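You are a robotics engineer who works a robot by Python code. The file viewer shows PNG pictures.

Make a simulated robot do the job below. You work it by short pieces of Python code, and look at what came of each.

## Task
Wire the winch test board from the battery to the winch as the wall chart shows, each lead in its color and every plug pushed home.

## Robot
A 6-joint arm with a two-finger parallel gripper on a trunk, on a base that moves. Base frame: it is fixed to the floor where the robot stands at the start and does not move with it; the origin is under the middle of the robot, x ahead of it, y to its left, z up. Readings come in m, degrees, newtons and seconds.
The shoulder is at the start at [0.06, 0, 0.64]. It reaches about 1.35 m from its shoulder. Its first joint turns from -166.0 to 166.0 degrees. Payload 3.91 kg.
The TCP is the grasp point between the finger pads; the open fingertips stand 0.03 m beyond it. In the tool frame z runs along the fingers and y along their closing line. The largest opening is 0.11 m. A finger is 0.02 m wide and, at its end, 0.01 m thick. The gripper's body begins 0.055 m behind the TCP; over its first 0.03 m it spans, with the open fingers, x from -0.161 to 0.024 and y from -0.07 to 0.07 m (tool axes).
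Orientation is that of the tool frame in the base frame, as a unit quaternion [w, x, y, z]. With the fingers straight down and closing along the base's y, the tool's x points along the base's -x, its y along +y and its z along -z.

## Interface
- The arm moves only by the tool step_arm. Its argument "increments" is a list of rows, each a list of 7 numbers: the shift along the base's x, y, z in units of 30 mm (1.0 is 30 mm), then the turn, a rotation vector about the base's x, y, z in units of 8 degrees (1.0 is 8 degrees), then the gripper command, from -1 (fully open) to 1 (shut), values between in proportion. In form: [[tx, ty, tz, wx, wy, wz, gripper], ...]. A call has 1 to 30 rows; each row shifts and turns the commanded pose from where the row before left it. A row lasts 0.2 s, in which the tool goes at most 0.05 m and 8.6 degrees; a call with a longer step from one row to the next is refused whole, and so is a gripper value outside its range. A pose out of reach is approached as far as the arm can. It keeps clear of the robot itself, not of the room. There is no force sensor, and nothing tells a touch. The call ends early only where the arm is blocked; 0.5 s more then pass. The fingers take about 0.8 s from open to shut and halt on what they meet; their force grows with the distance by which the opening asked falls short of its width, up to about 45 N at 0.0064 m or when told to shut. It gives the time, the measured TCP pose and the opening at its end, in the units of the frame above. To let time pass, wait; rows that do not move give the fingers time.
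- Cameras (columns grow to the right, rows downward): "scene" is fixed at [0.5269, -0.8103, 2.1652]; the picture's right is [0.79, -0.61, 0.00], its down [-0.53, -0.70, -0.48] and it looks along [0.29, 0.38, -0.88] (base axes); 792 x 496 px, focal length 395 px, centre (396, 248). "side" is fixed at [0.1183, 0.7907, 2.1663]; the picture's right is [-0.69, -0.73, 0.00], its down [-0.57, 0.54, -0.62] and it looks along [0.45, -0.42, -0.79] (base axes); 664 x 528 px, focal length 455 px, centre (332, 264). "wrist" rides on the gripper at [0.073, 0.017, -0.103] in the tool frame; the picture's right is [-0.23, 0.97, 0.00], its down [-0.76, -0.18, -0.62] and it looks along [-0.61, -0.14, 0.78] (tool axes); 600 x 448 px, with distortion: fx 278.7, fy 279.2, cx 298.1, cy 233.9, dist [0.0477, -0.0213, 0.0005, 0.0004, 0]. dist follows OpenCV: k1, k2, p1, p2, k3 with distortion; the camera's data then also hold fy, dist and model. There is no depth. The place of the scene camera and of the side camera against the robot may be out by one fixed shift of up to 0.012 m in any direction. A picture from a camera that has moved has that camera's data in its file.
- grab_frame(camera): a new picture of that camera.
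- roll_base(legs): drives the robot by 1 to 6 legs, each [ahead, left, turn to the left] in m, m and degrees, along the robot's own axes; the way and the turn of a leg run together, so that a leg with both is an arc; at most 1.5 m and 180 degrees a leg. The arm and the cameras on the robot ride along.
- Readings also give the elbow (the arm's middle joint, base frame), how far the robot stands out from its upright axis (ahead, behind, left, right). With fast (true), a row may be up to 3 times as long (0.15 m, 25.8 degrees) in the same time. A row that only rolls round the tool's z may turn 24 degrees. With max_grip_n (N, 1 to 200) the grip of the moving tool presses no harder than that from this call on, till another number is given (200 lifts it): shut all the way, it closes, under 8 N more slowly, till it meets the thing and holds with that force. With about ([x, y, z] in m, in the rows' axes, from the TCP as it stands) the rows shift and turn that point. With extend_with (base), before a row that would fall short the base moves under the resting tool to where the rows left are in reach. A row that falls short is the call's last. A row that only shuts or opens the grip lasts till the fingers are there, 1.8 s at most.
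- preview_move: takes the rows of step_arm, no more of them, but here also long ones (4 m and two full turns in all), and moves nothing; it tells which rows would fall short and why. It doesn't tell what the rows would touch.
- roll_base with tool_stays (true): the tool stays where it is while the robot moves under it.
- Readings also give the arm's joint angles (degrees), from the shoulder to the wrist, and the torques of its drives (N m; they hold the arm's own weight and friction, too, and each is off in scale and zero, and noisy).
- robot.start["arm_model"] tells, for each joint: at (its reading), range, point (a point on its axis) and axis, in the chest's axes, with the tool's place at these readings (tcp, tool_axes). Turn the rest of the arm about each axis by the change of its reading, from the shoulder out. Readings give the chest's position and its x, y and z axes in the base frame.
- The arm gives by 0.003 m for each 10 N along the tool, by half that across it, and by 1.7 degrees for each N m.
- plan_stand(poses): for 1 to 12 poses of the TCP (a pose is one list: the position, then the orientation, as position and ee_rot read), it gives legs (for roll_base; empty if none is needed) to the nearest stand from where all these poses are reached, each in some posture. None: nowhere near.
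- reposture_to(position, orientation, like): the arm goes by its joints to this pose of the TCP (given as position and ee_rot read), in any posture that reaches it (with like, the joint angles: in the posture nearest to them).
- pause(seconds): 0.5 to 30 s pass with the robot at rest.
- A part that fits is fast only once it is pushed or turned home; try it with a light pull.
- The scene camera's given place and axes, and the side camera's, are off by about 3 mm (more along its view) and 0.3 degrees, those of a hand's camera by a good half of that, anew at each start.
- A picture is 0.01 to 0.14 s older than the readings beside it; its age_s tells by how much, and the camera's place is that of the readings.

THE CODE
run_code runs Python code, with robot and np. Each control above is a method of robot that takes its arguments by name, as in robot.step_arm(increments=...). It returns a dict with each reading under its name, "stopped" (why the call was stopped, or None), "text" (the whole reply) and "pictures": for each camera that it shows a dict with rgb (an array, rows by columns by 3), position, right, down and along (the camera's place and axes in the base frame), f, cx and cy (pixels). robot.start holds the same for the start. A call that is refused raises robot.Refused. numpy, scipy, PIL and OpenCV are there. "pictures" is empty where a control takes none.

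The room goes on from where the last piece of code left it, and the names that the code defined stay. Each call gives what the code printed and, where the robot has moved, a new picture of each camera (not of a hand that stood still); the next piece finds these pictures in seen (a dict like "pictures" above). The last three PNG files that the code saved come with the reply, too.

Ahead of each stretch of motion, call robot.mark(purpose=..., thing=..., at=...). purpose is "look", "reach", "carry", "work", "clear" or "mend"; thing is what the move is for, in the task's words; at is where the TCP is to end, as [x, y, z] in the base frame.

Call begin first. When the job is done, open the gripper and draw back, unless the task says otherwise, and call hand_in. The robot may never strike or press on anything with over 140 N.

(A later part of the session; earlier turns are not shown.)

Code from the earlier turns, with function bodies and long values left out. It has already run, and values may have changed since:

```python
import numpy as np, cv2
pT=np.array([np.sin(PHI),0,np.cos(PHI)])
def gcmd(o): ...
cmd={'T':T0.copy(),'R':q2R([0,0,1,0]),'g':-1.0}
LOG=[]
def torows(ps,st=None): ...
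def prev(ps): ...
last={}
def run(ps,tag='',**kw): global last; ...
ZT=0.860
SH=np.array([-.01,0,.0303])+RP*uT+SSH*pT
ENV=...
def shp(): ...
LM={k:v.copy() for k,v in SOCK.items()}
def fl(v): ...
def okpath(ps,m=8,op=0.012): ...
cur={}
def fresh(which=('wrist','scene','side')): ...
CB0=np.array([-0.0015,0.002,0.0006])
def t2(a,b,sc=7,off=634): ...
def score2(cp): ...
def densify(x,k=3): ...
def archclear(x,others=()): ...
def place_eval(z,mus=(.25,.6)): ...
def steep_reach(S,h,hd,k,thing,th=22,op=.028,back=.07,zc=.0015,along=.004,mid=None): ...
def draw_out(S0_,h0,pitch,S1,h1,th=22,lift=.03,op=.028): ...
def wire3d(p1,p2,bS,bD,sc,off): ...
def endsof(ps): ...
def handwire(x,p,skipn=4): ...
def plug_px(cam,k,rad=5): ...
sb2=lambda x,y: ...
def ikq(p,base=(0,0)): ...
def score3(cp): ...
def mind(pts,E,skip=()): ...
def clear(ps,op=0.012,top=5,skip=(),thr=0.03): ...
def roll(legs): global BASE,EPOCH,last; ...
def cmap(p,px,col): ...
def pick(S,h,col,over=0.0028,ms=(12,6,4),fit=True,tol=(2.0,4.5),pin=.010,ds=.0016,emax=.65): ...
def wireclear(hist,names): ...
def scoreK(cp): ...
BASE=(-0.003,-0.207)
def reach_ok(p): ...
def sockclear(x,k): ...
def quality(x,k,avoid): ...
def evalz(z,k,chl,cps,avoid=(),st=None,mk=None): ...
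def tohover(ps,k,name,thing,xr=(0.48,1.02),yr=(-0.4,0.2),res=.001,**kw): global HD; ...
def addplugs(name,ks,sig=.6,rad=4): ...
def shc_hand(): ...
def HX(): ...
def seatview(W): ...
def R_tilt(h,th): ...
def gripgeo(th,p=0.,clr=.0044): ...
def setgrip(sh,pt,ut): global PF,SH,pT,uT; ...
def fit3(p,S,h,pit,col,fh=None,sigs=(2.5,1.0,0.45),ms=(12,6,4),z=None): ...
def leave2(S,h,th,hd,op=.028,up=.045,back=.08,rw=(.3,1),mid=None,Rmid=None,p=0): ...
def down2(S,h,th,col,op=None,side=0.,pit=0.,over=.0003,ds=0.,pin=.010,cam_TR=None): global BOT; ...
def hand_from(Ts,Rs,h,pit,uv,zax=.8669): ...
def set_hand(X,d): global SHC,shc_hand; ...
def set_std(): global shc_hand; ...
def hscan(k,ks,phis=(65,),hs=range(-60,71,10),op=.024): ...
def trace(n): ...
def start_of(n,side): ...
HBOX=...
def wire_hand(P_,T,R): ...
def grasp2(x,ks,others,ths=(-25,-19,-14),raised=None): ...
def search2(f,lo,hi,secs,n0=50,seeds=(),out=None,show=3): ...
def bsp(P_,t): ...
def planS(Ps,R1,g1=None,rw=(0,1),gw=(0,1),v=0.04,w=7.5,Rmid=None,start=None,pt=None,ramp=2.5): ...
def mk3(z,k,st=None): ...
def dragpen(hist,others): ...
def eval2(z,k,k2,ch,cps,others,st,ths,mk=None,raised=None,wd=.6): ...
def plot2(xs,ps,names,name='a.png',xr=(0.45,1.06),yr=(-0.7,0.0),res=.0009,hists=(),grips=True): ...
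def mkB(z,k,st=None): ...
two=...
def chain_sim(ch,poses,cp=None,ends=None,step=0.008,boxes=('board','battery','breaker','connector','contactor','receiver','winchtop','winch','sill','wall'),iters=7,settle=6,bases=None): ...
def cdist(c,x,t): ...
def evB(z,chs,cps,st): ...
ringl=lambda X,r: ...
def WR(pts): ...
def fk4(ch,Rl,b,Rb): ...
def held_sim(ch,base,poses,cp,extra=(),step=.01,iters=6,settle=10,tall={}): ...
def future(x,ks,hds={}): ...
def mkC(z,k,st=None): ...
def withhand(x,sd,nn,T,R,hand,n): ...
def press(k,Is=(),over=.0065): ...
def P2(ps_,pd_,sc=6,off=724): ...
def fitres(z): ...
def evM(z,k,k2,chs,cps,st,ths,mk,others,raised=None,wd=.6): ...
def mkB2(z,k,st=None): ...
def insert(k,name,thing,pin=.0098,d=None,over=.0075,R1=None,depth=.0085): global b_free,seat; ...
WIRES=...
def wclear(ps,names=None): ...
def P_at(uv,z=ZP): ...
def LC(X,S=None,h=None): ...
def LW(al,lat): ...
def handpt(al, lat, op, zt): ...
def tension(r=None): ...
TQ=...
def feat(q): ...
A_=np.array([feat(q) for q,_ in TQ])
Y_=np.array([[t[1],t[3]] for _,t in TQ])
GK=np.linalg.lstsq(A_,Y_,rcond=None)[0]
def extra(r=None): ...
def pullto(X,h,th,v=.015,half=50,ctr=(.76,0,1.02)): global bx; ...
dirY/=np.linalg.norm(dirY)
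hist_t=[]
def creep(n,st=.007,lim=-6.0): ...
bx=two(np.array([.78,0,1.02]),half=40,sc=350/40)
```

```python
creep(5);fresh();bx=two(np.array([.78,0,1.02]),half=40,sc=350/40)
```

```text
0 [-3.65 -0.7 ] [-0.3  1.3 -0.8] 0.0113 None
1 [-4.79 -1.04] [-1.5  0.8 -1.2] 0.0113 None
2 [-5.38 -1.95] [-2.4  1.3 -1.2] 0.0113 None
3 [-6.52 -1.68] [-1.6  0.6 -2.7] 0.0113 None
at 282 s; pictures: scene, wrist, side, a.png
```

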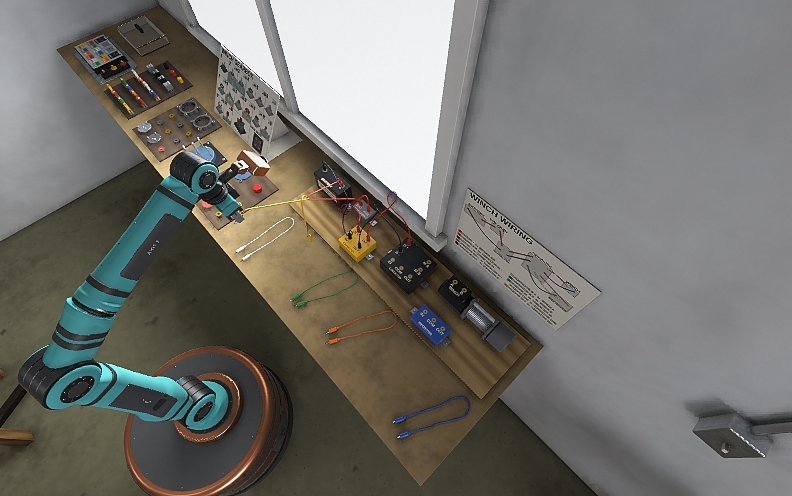

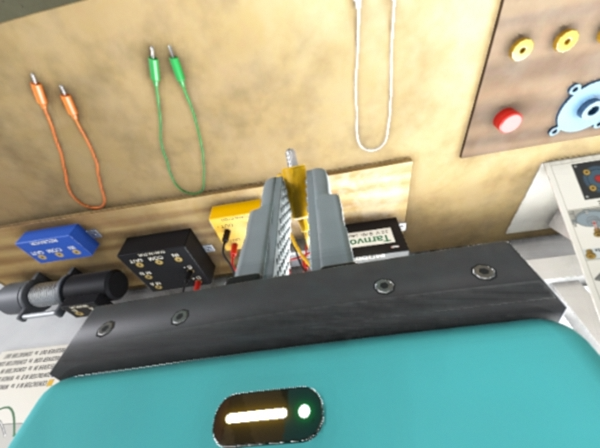

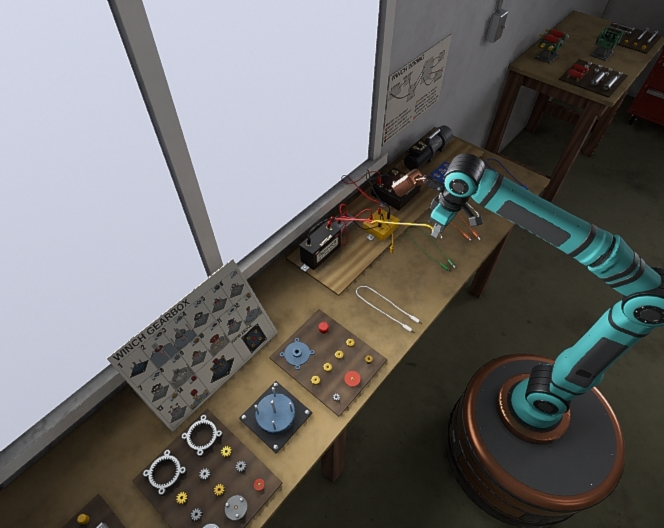

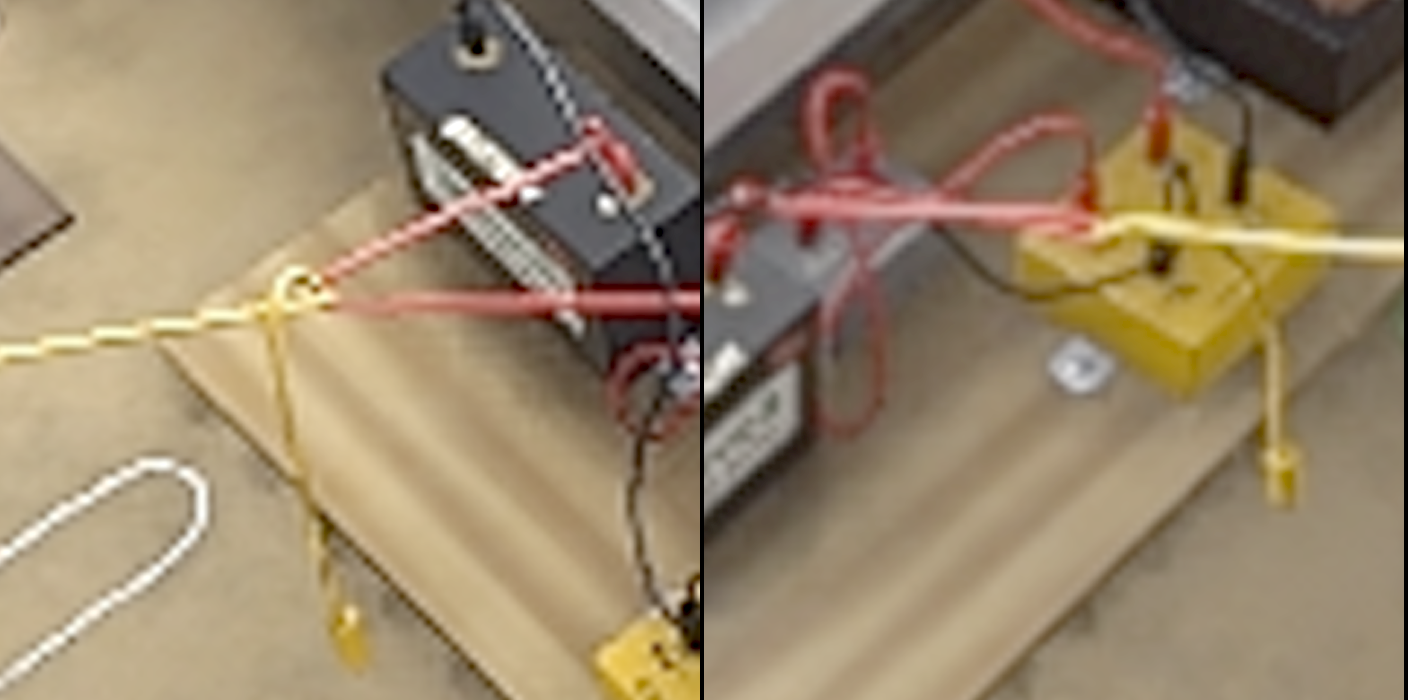

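```python
robot.mark(purpose='mend',thing='ease the pull on the snagged yellow lead',at=fl(cmd['T']-dirY*.09))
ps=planS([shp()-dirY*.045,shp()-dirY*.09],cmd['R'],v=.02,ramp=1.5);run(ps,'ease');fresh();print(extra())
bx=two(np.array([.85,0.01,1.0]),half=40,sc=350/40);print(bx)
```

```text
ease n 7 t 284.4 err mm [-1.2  0.9  0.5] deg [-0.31  0.5  -0.17] open 0.0113 q [-19.2, 0.1, 0.0, 77.2, -1.7, 95.2, 9.8] tq [-0.33, -26.6, 1.06, -18.57, 0.05, -0.56, 0.31] 
(array([0.5 , 0.81]), -0.33)
[(np.float64(286.0), np.float64(156.0), np.float64(366.0), np.float64(236.0)), (np.float64(310.0), np.float64(190.0), np.float64(390.0), np.float64(270.0))]
at 284 s; pictures: scene, wrist, side, a.png
```

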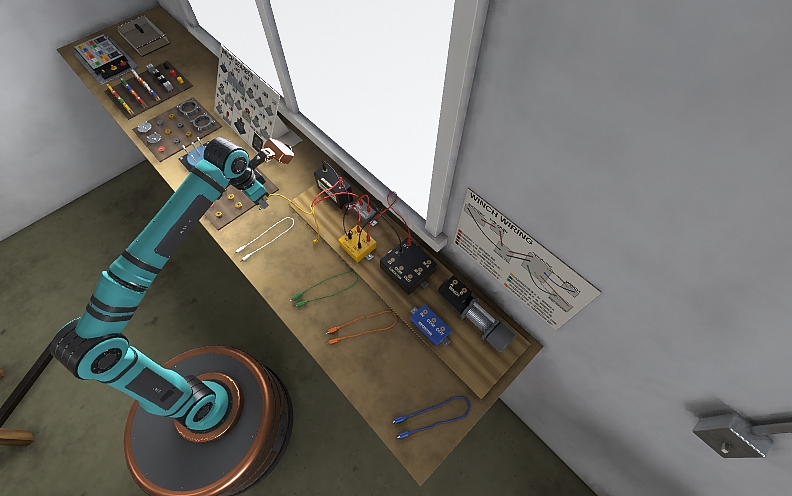

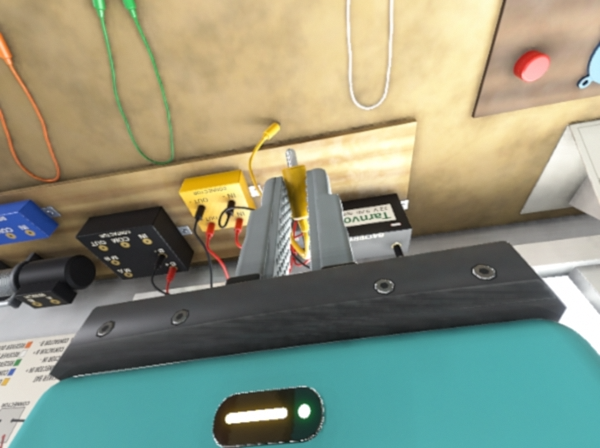

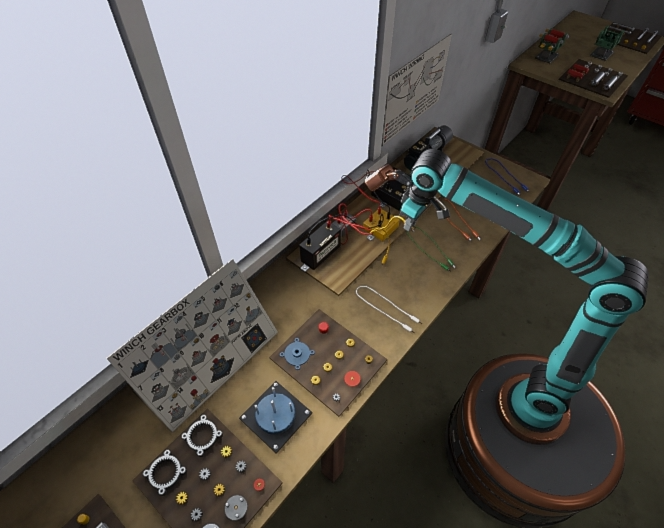

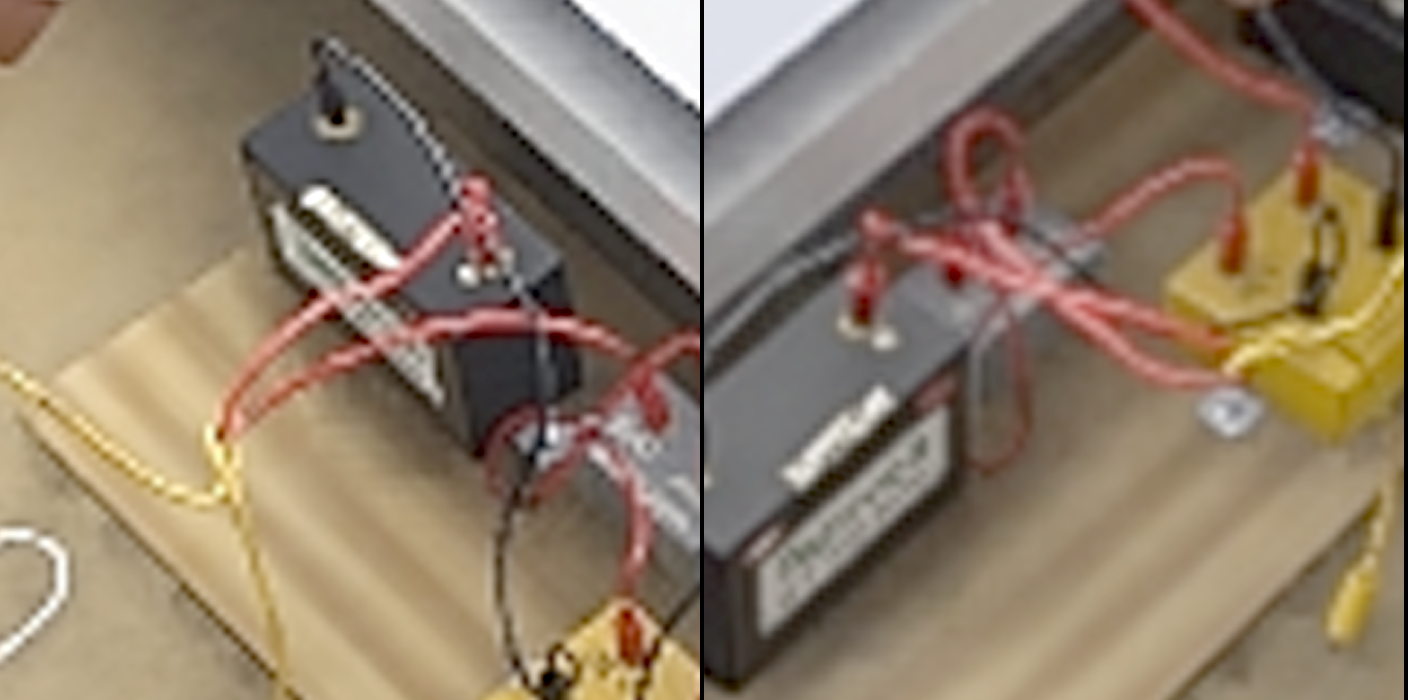

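```python
a=shp();goal=np.array([.585,.002,ZT+.0105])-CB0
ps=planS([a+[-.01,.005,-.10],goal+[0,0,.06],goal],R_tilt(8,12),v=.03,ramp=2);print(clear(ps,top=3),min((p['T']+p['R']@(SH+pT*.01))[2] for p in ps))
robot.mark(purpose='mend',thing='set the yellow plug down to free the snagged loop by hand',at=fl(ps[-1]['T']))
if okpath(ps,m=2):
    run(ps+[dict(ps[-1],g=gcmd(.03))],'setdown');fresh();bx=two(np.array([.76,0.0,.93]),half=45,sc=350/45);print(bx)
```

```text
[(('fingers', 'table'), 14, 11)] 0.8638818497684794
setdown n 13 t 287.3 err mm [-0.1 -0.2  2. ] deg [-0.39  0.59 -0.31] open 0.0304 q [-22.7, -5.0, 0.0, 112.8, -3.4, 61.3, 15.9] tq [-0.52, -21.39, 1.12, -19.63, 0.13, -0.47, 0.29] 
[(np.float64(265.0), np.float64(176.0), np.float64(355.0), np.float64(266.0)), (np.float64(324.0), np.float64(211.0), np.float64(414.0), np.float64(301.0))]
at 288 s; pictures: scene, wrist, side, a.png
```

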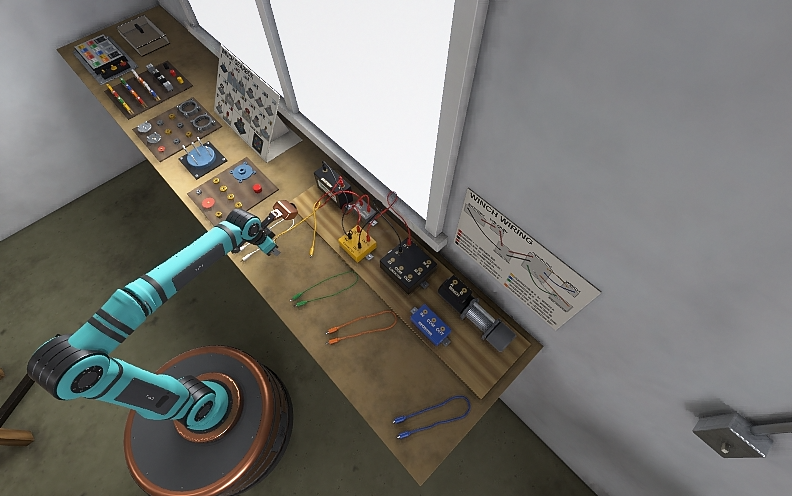

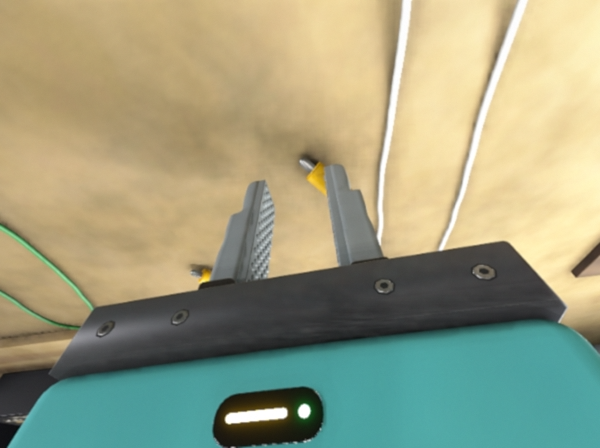

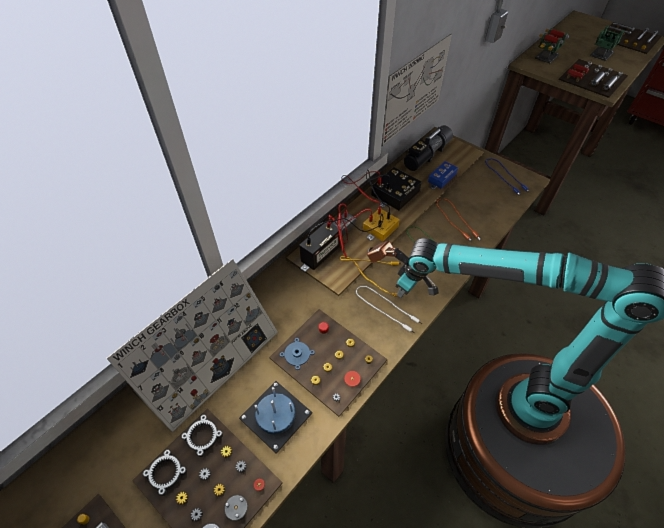

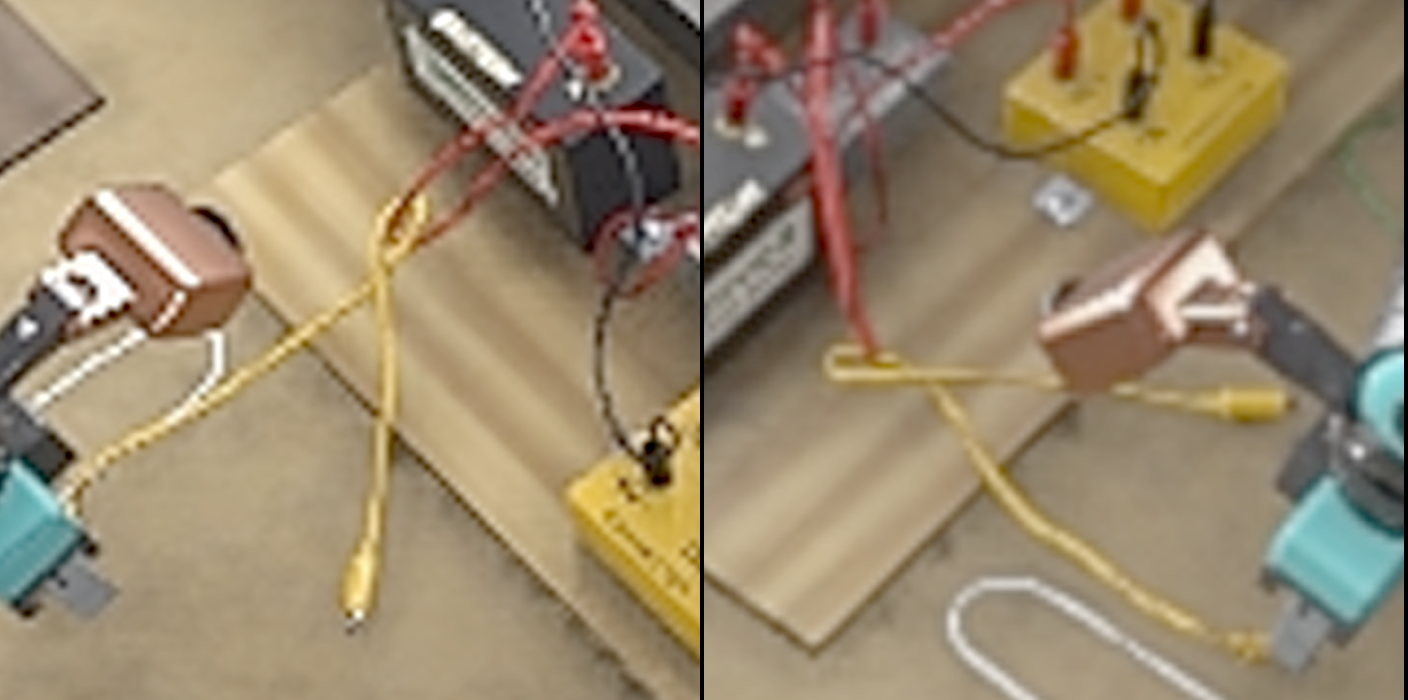

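```python
import time, inspect
fresh()
bx=two(np.array([.80,.02,.89]),half=45,sc=350/45,name='a.png')
bx2=two(np.array([.72,-.02,.88]),half=90,sc=350/90,name='b.png')
from PIL import Image
Image.fromarray(cur['wrist']['rgb']).resize((1200,896),Image.LANCZOS).save('c.png')
print(cmd, shp(), SH, BASE)
print({k:np.round(v,3) for k,v in LM.items()})
print(ENV)
```

```text
{'T': array([0.5919, 0.0008, 0.9062]), 'R': array([[-0.9686, -0.1392,  0.2059],
       [-0.1361,  0.9903,  0.0289],
       [-0.2079, -0.    , -0.9781]]), 'g': 0.4545454545454546} [0.5865 0.     0.8699] [0.0129 0.     0.0344] (-0.003, -0.207)
{'bat-': array([0.92 , 0.139, 0.969]), 'bat+': array([0.931, 0.036, 0.969]), 'brk bat': array([ 0.96 , -0.044,  0.912]), 'brk aux': array([ 0.964, -0.084,  0.912]), 'in+': array([ 0.882, -0.136,  0.914]), 'in-': array([ 0.841, -0.14 ,  0.914]), 'out+': array([ 0.888, -0.189,  0.914]), 'out-': array([ 0.846, -0.194,  0.914]), 'B+': array([ 0.991, -0.297,  0.929]), 'B-': array([ 0.949, -0.302,  0.929]), 'IN': array([ 0.906, -0.312,  0.929]), 'COM': array([ 0.911, -0.356,  0.929]), 'OUT': array([ 0.915, -0.4  ,  0.929]), 'MA': array([ 1.001, -0.396,  0.929]), 'MB': array([ 0.96 , -0.401,  0.929]), 'wA': array([ 1.004, -0.521,  0.982]), 'wB': array([ 1.008, -0.561,  0.982]), 'rIN': array([ 0.882, -0.524,  0.91 ]), 'rCOM': array([ 0.886, -0.564,  0.91 ]), 'rOUT': array([ 0.89 , -0.604,  0.91 ]), 'plus': array([0.891, 0.032, 0.955]), 'minus': array([0.88 , 0.135, 0.956])}
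{'table': (0.452, 1.041, -0.95, 1.9, 0.78, 0.86), 'board': (0.758, 1.01, -0.922, 0.088, 0.86, 0.868), 'wall': (1.035, 1.3, -2, 2, 0, 3), 'sill': (0.993, 1.05, -0.5, 1.4, 0.945, 0.999), 'frame': (1.008, 1.05, -0.468, -0.418, 0.99, 2.2), 'battery': (0.894, 0.955, -0.083, 0.069, 0.86, 0.9685), 'breaker': (0.916, 0.969, -0.205, -0.118, 0.86, 0.9125), 'connector': (0.787, 0.882, -0.305, -0.198, 0.86, 0.9125), 'contactor': (0.834, 0.975, -0.52, -0.375, 0.86, 0.93), 'receiver': (0.773, 0.841, -0.716, -0.586, 0.86, 0.91), 'winchtop': (0.91, 0.965, -0.686, -0.597, 0.86, 0.984), 'winch': (0.89, 0.985, -0.9, -0.585, 0.86, 0.962), 'sign0': (0.812, 0.8335384615384615, 0.328, 0.749, 0.86, 0.8803846153846153), 'sign1': (0.8235384615384616, 0.8450769230769231, 0.328, 0.749, 0.8803846153846153, 0.9007692307692308), 'sign2': (0.8350769230769232, 0.8566153846153846, 0.328, 0.749, 0.9007692307692308, 0.9211538461538461), 'sign3': (0.8466153846153847, 0.868153846153846, 0.328, 0.749, 0.9211538461538461, 0.9415384615384615), 'sign4': (0.8581538461538463, 0.8796923076923077, 0.328, 0.749, 0.9415384615384615, 0.9619230769230769), 'sign5': (0.8696923076923078, 0.8912307692307692, 0.328, 0.749, 0.9619230769230769, 0.9823076923076923), 'sign6': (0.8812307692307693, 0.9027692307692308, 0.328, 0.749, 0.9823076923076923, 1.0026923076923078), 'sign7': (0.8927692307692308, 0.9143076923076923, 0.328, 0.749, 1.0026923076923078, 1.023076923076923), 'sign8': (0.9043076923076924, 0.9258461538461538, 0.328, 0.749, 1.023076923076923, 1.0434615384615384), 'sign9': (0.9158461538461539, 0.9373846153846154, 0.328, 0.749, 1.0434615384615384, 1.0638461538461539), 'sign10': (0.9273846153846155, 0.9489230769230769, 0.328, 0.749, 1.0638461538461539, 1.084230769230769), 'sign11': (0.938923076923077, 0.9604615384615385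, 0.328, 0.749, 1.084230769230769, 1.1046153846153846), 'sign12': (0.9504615384615385, 0.972, 0.328, 0.749, 1.1046153846153846, 1.125), 'tray1': (0.47, 0.775, 0.17, 0.42, 0.86, 0.895), 'gearbox': (0.54, 0.72, 0.42, 0.61, 0.86, 0.99), 'tray2': (0.48, 0.795, 0.62, 0.9, 0.86, 0.888), 'fusetray': (0.5, 0.835, 0.96, 1.2, 0.86, 0.867), 'fuses': (0.5, 0.815, 0.995, 1.2, 0.86, 0.9)}
at 288 s; pictures: a.png, b.png, c.png
```

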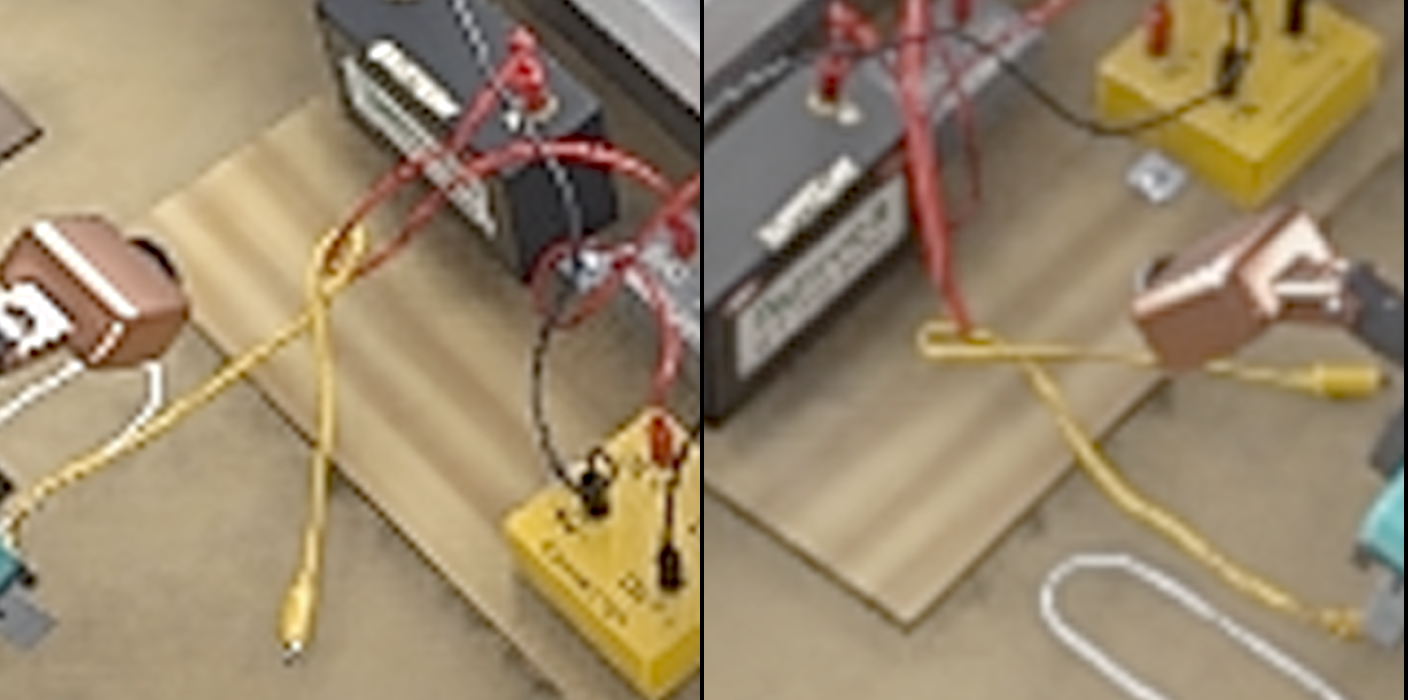

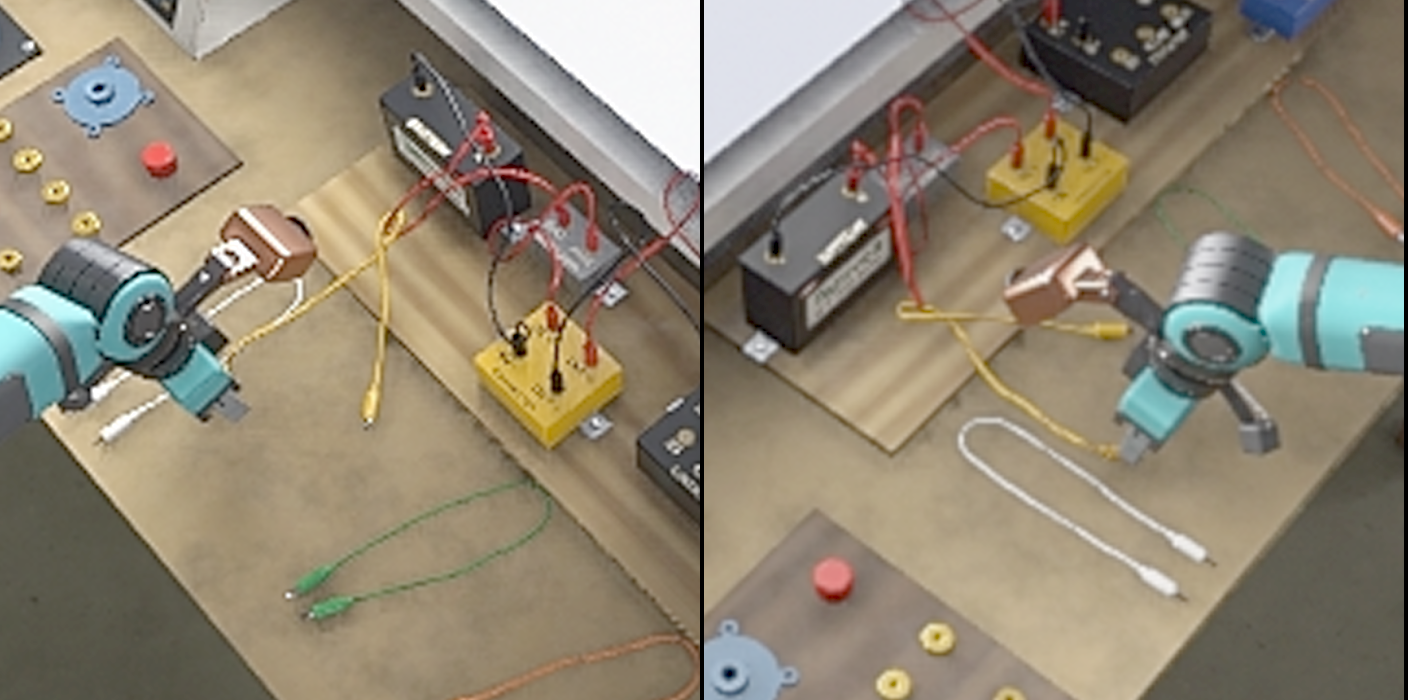

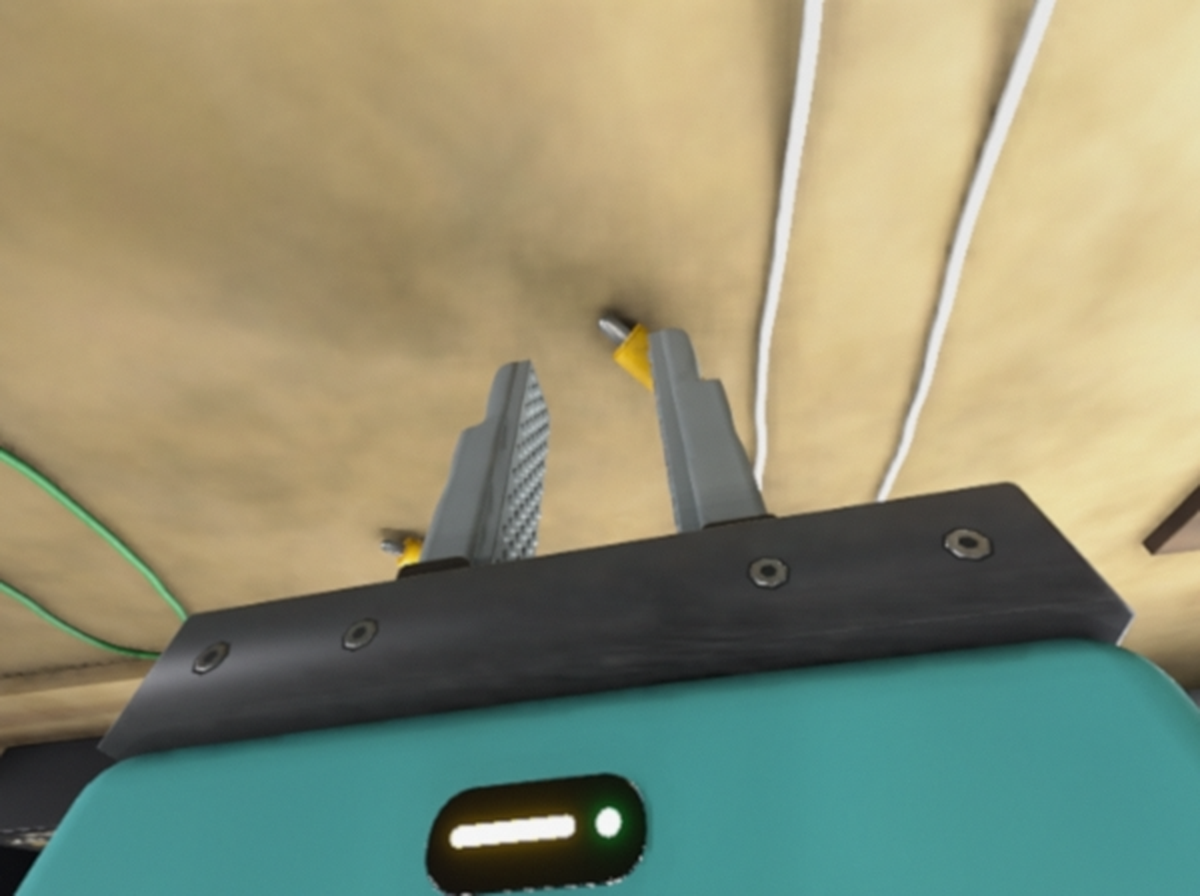

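```python
bx=two(np.array([.84,.02,.92]),half=35,sc=10,name='a.png')
bxa=bx
bx=two(np.array([.80,.02,.89]),half=45,sc=350/45,name='b.png')
sc=350/45
for n,a,b in [('apex',(358,232),(922,338)),('redtip',(332,275),(968,338)),('cross',(320,300),(1010,352)),('Lplug',(297,615),(1345,380)),('U',(20,520),(1345,620)),('redX',(452,160),(915,130)),('arch',(560,145),(915,0))]:
    print(n,P2(a,b,sc,704))
bx=two(np.array([.84,.02,.92]),half=35,sc=10,name='b.png')
print(WIRES.keys() if hasattr(WIRES,'keys') else len(WIRES))
```

```text
apex (array([0.8377, 0.067 , 0.9071]), [0.3, 0.3])
redtip (array([0.8173, 0.0531, 0.9096]), [3.9, 3.9])
cross (array([0.8025, 0.0439, 0.9078]), [1.1, 1.1])
Lplug (array([ 0.7052, -0.0793,  0.8711]), [0.1, 0.1])
U (array([0.6167, 0.0323, 0.8882]), [8.1, 8.1])
redX (array([0.8816, 0.0268, 0.979 ]), [3.2, 3.2])
arch (array([ 0.9212, -0.0127,  1.0032]), [5.0, 5.0])
dict_keys(['l5', 'l3', 'r1', 'yU'])
at 288 s; pictures: a.png, b.png
```

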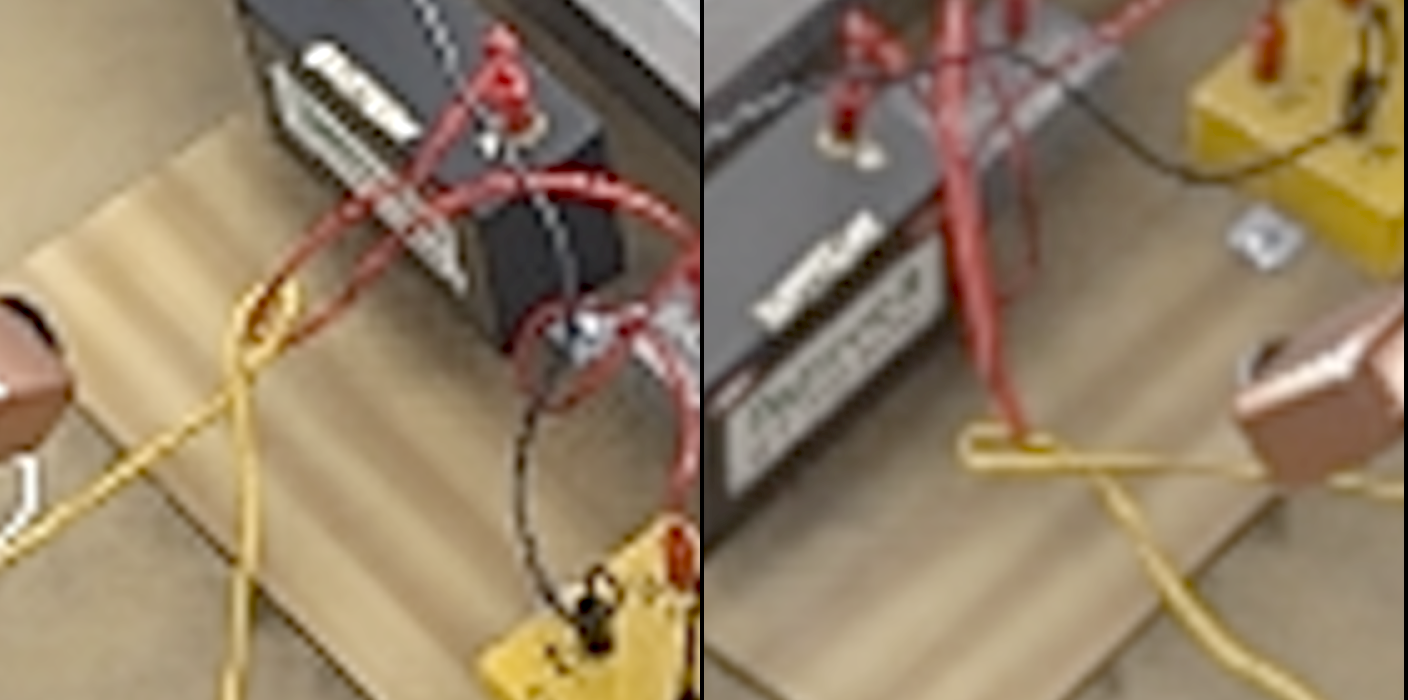

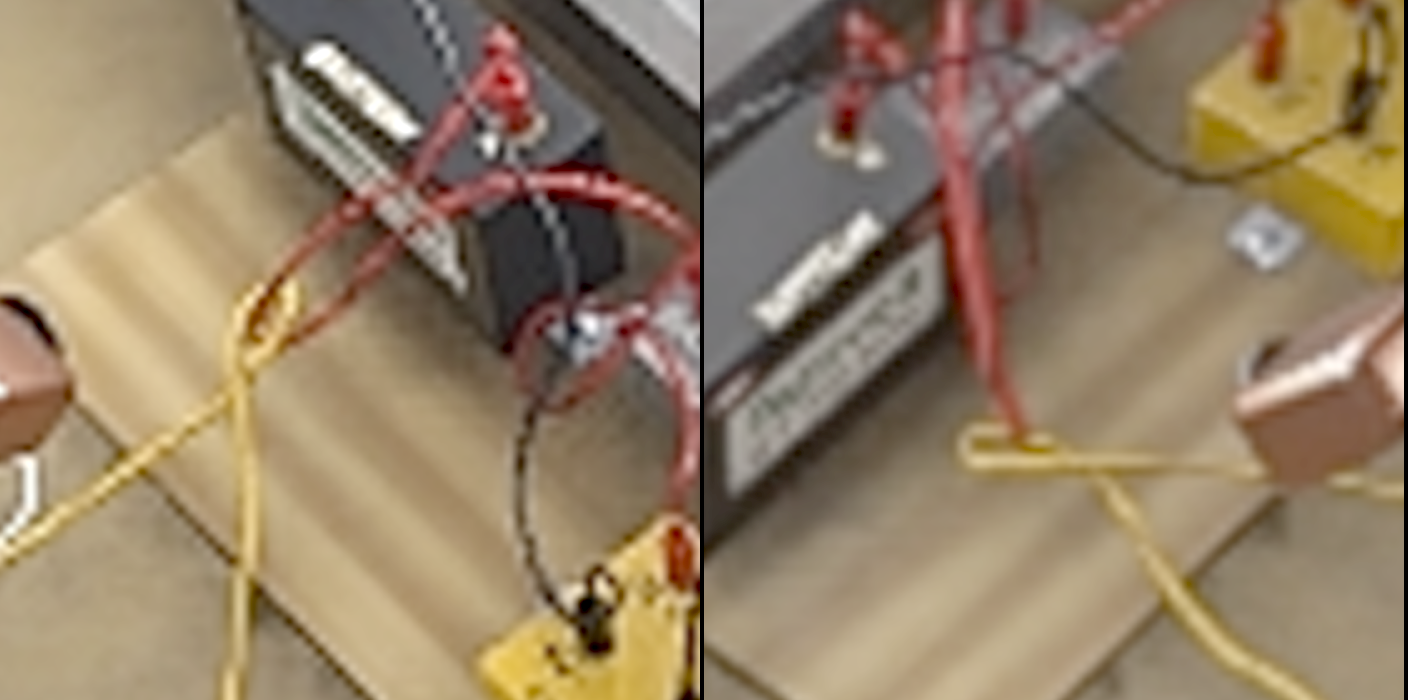

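```python
PW=np.array([0,0,.020])
def tp(p=None,pt=PW):
    p=p or cmd;return p['T']+p['R']@pt
# rough 3-D traces
YL=np.array([[.705,-.079,.868],[.728,-.05,.875],[.755,-.016,.888],[.78,.016,.901],[.8025,.044,.909],[.818,.064,.909],[.838,.067,.907]])
YU=np.array([[.838,.067,.907],[.828,.05,.905],[.8025,.044,.903],[.76,.045,.888],[.72,.046,.872],[.66,.04,.864],[.61,.025,.866]])
RU=np.array([[.817,.053,.898],[.822,.051,.918],[.85,.04,.955],[.882,.027,.985],[.92,.025,1.02],[.931,.036,1.005]])
RL=np.array([[.817,.053,.898],[.835,.042,.905],[.865,.025,.94],[.895,.01,.98],[.925,-.015,1.0],[.955,-.04,.99],[.96,-.044,.95]])
bx=two(np.array([.80,.02,.89]),half=45,sc=350/45,name='a.png',lines=[YL,YU,RU,RL])
G0=np.array([.775,.009,.898]);Rg=R_tilt(50,35)
pre=G0-Rg[:,2]*.05
ps=planS([tp()+[0,0,.03],tp()+[.02,-.01,.07],pre+[-.06,-.04,.03],pre],Rg,g1=gcmd(.018),rw=(.12,.95),gw=(.2,.6),pt=PW)
print(len(ps),prev(ps),clear(ps[1:],.03))
def dens(P,n=60):
    s=np.r_[0,np.cumsum(np.linalg.norm(np.diff(P,axis=0),axis=1))];t=np.linspace(0,s[-1],n);return np.array([np.interp(t,s,P[:,i]) for i in range(3)]).T
WIRES['r1']=dens(np.r_[RU[::-1],RL[1:]]);WIRES['yU']=dens(YU);WIRES['yL']=dens(YL)
print(wclear(ps))
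print([ikq(p,BASE) for p in ps])
```

```text
11 every row is in reach []
{}
[(0, 66, np.float64(0.712)), (-1, 68, np.float64(0.728)), (-1, 68, np.float64(0.748)), (-1, 65, np.float64(0.753)), (0, 63, np.float64(0.756)), (0, 60, np.float64(0.758)), (1, 58, np.float64(0.761)), (3, 57, np.float64(0.766)), (5, 56, np.float64(0.776)), (7, 55, np.float64(0.785)), (8, 54, np.float64(0.788))]
at 288 s; pictures: scene, wrist, side, a.png
```

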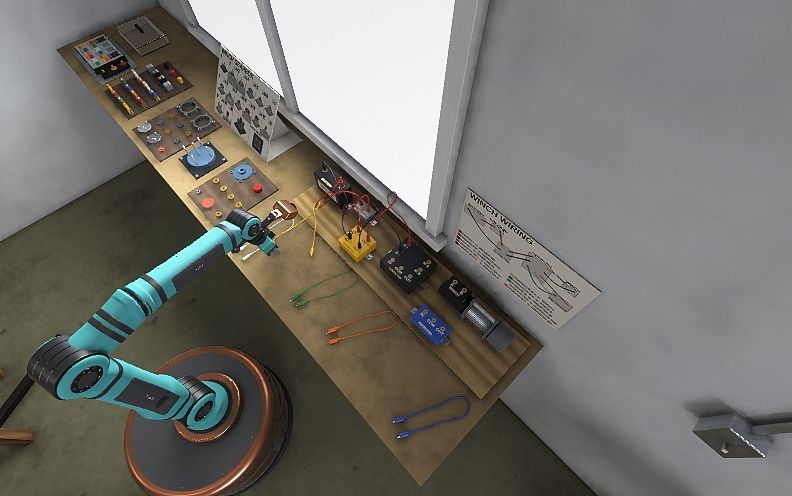

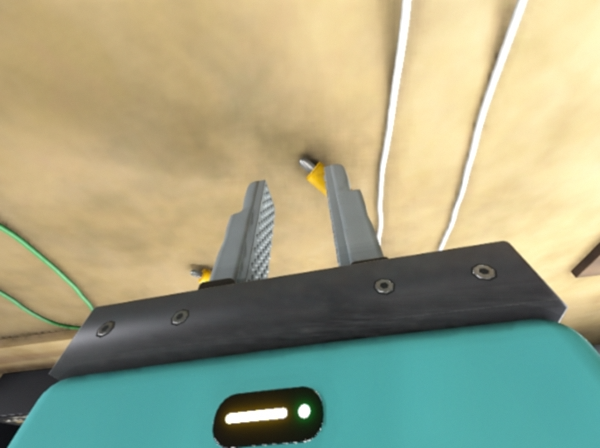

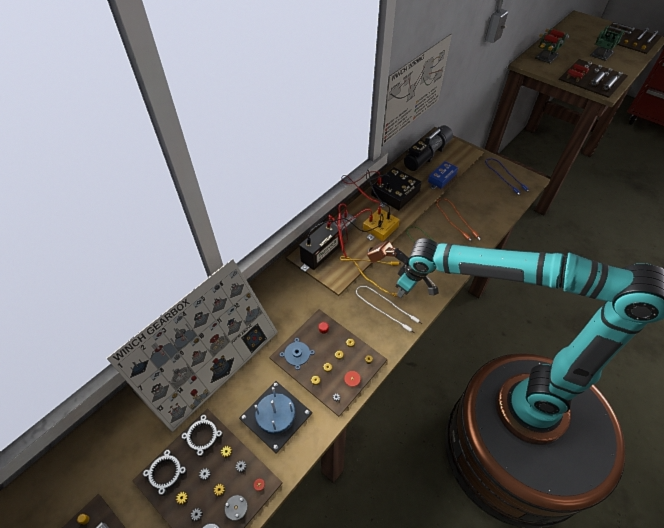

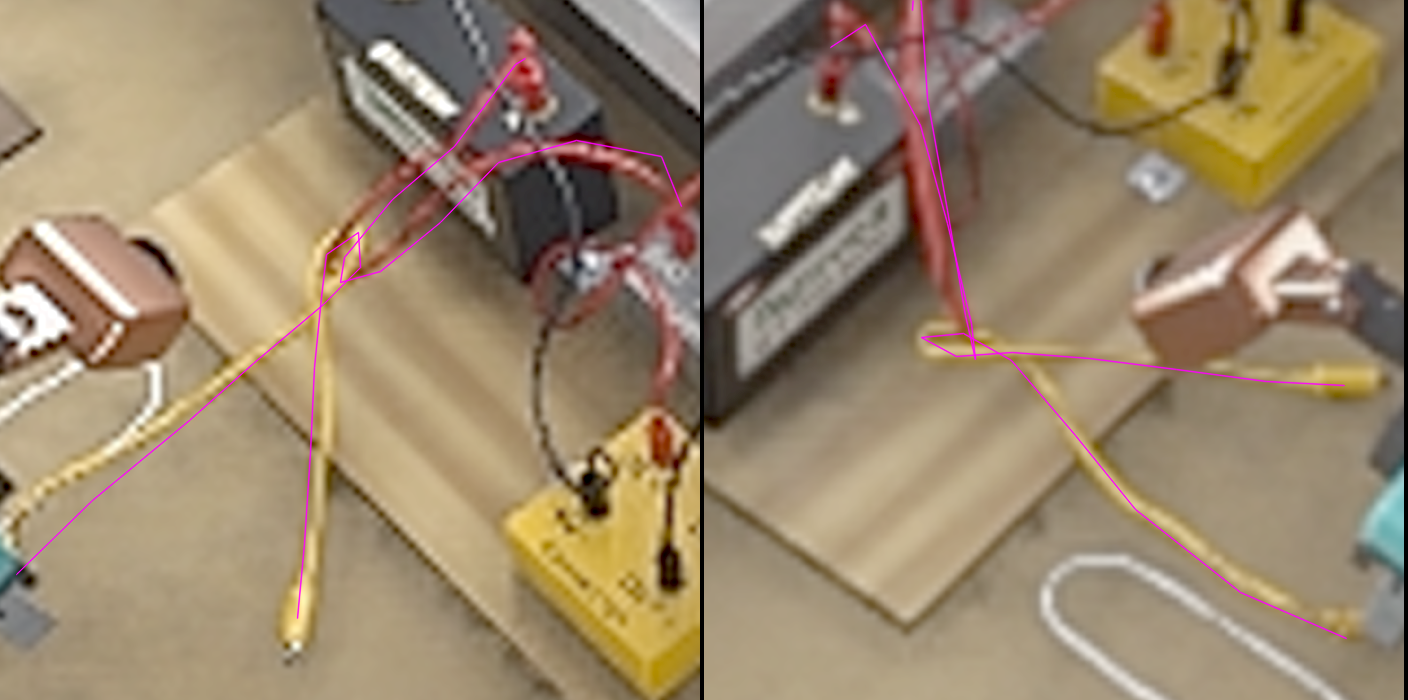

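```python
def curve3(Sp,Dp,sc,off=704):
    Dd=dens(np.c_[np.array(Dp,float),np.zeros(len(Dp))],200)[:,:2];out=[]
    for s in Sp:
        r=[P2(s,d,sc,off) for d in Dd];i=int(np.argmin([x[1][0] for x in r]));out.append(np.r_[r[i][0],r[i][1][0]])
    return np.array(out)
print(curve3([(320,305),(280,340),(240,372),(160,425),(80,475),(20,510)],[(985,338),(1020,358),(1060,420),(1120,490),(1200,555),(1290,605),(1345,625)],sc).round(4))
print(curve3([(322,262),(318,290),(323,340),(327,400),(324,460),(315,530),(305,580)],[(930,348),(980,350),(1050,353),(1120,359),(1220,368),(1300,378),(1345,380)],sc).round(4))
print(curve3([(335,250),(360,210),(400,175),(440,150),(480,105),(515,60)],[(968,335),(945,290),(922,220),(910,150),(890,80),(860,30),(835,10)],sc).round(4))
print(curve3([(352,280),(385,250),(420,212),(460,178),(520,150),(580,148)],[(968,340),(945,290),(925,220),(918,150),(915,80),(912,0)],sc).round(4))
print(HBOX)
print(np.array([tp(p) for p in ps]).round(3))
```

```text
[[0.8003 0.0422 0.9059 0.    ]
 [0.7762 0.0444 0.8941 0.1   ]
 [0.7521 0.0459 0.8855 0.2   ]
 [0.7061 0.0472 0.8794 0.1   ]
 [0.6604 0.0446 0.8813 0.1   ]
 [0.6271 0.0409 0.8871 0.2   ]]
[[ 0.8128  0.0582  0.9133  0.    ]
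 [ 0.8029  0.0466  0.9113  0.    ]
 [ 0.7916  0.0262  0.9023  0.2   ]
 [ 0.7768  0.0024  0.8916  0.2   ]
 [ 0.7589 -0.0211  0.8837  0.1   ]
 [ 0.7358 -0.0477  0.8764  0.1   ]
 [ 0.718  -0.0659  0.8722  0.1   ]]
[[0.8203 0.0564 0.9191 0.1   ]
 [0.838  0.0551 0.9393 0.1   ]
 [0.8595 0.0472 0.9586 0.1   ]
 [0.8781 0.0361 0.9755 0.1   ]
 [0.8998 0.0285 1.0009 0.1   ]
 [0.9218 0.028  1.0183 0.1   ]]
[[ 0.8234  0.0492  0.9014  1.8   ]
 [ 0.8414  0.0457  0.913   0.1   ]
 [ 0.8616  0.0393  0.9351  0.    ]
 [ 0.8812  0.0275  0.9597  0.    ]
 [ 0.9058  0.0072  0.9836  0.1   ]
 [ 0.9276 -0.0124  0.9885  0.    ]]
[[-0.024  0.024 -0.056  0.056 -0.11  -0.055]
 [-0.163 -0.1   -0.03   0.04  -0.135 -0.062]
 [-0.11  -0.03  -0.01   0.015 -0.14  -0.1  ]
 [ 0.057  0.097 -0.002  0.036 -0.13  -0.092]]
[[ 0.596  0.001  0.894]
 [ 0.6   -0.001  0.915]
 [ 0.619 -0.011  0.942]
 [ 0.636 -0.02   0.952]
 [ 0.652 -0.028  0.958]
 [ 0.668 -0.033  0.96 ]
 [ 0.686 -0.036  0.96 ]
 [ 0.706 -0.034  0.957]
 [ 0.733 -0.026  0.949]
 [ 0.751 -0.017  0.942]
 [ 0.757 -0.013  0.939]]
at 288 s; pictures: none, as the robot has not moved
```

```python
G0=np.array([.779,.005,.893]);Rg=R_tilt(54,35)
pre=G0-Rg[:,2]*.045
ps=planS([tp()+[0,0,.035],tp()+[.015,-.012,.07],pre+[-.06,-.04,.03],pre],Rg,g1=gcmd(.018),rw=(.15,.95),gw=(.25,.6),pt=PW)
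if okpath(ps):
    robot.mark(purpose='mend',thing='yellow lead, hooked in the red lead',at=ps[-1]['T'].tolist())
    run(ps,'toCurl');fresh()
    Image.fromarray(cur['wrist']['rgb']).resize((1200,896),Image.LANCZOS).save('c.png')
    bx=two(np.array([.78,.02,.89]),half=45,sc=350/45,name='a.png')
    print(extra())
```

```text
toCurl n 12 t 290.4 err mm [-3.2 -0.4  1.4] deg [-0.22  0.46 -0.26] open 0.0182 q [-8.1, 4.4, 0.0, 101.8, 31.1, 52.6, -60.6] tq [-0.27, -31.71, 1.06, -20.22, 0.79, -0.63, 0.34] 
(array([ 0.19, -0.52]), -0.27)
at 290 s; pictures: scene, wrist, side, c.png, a.png
```

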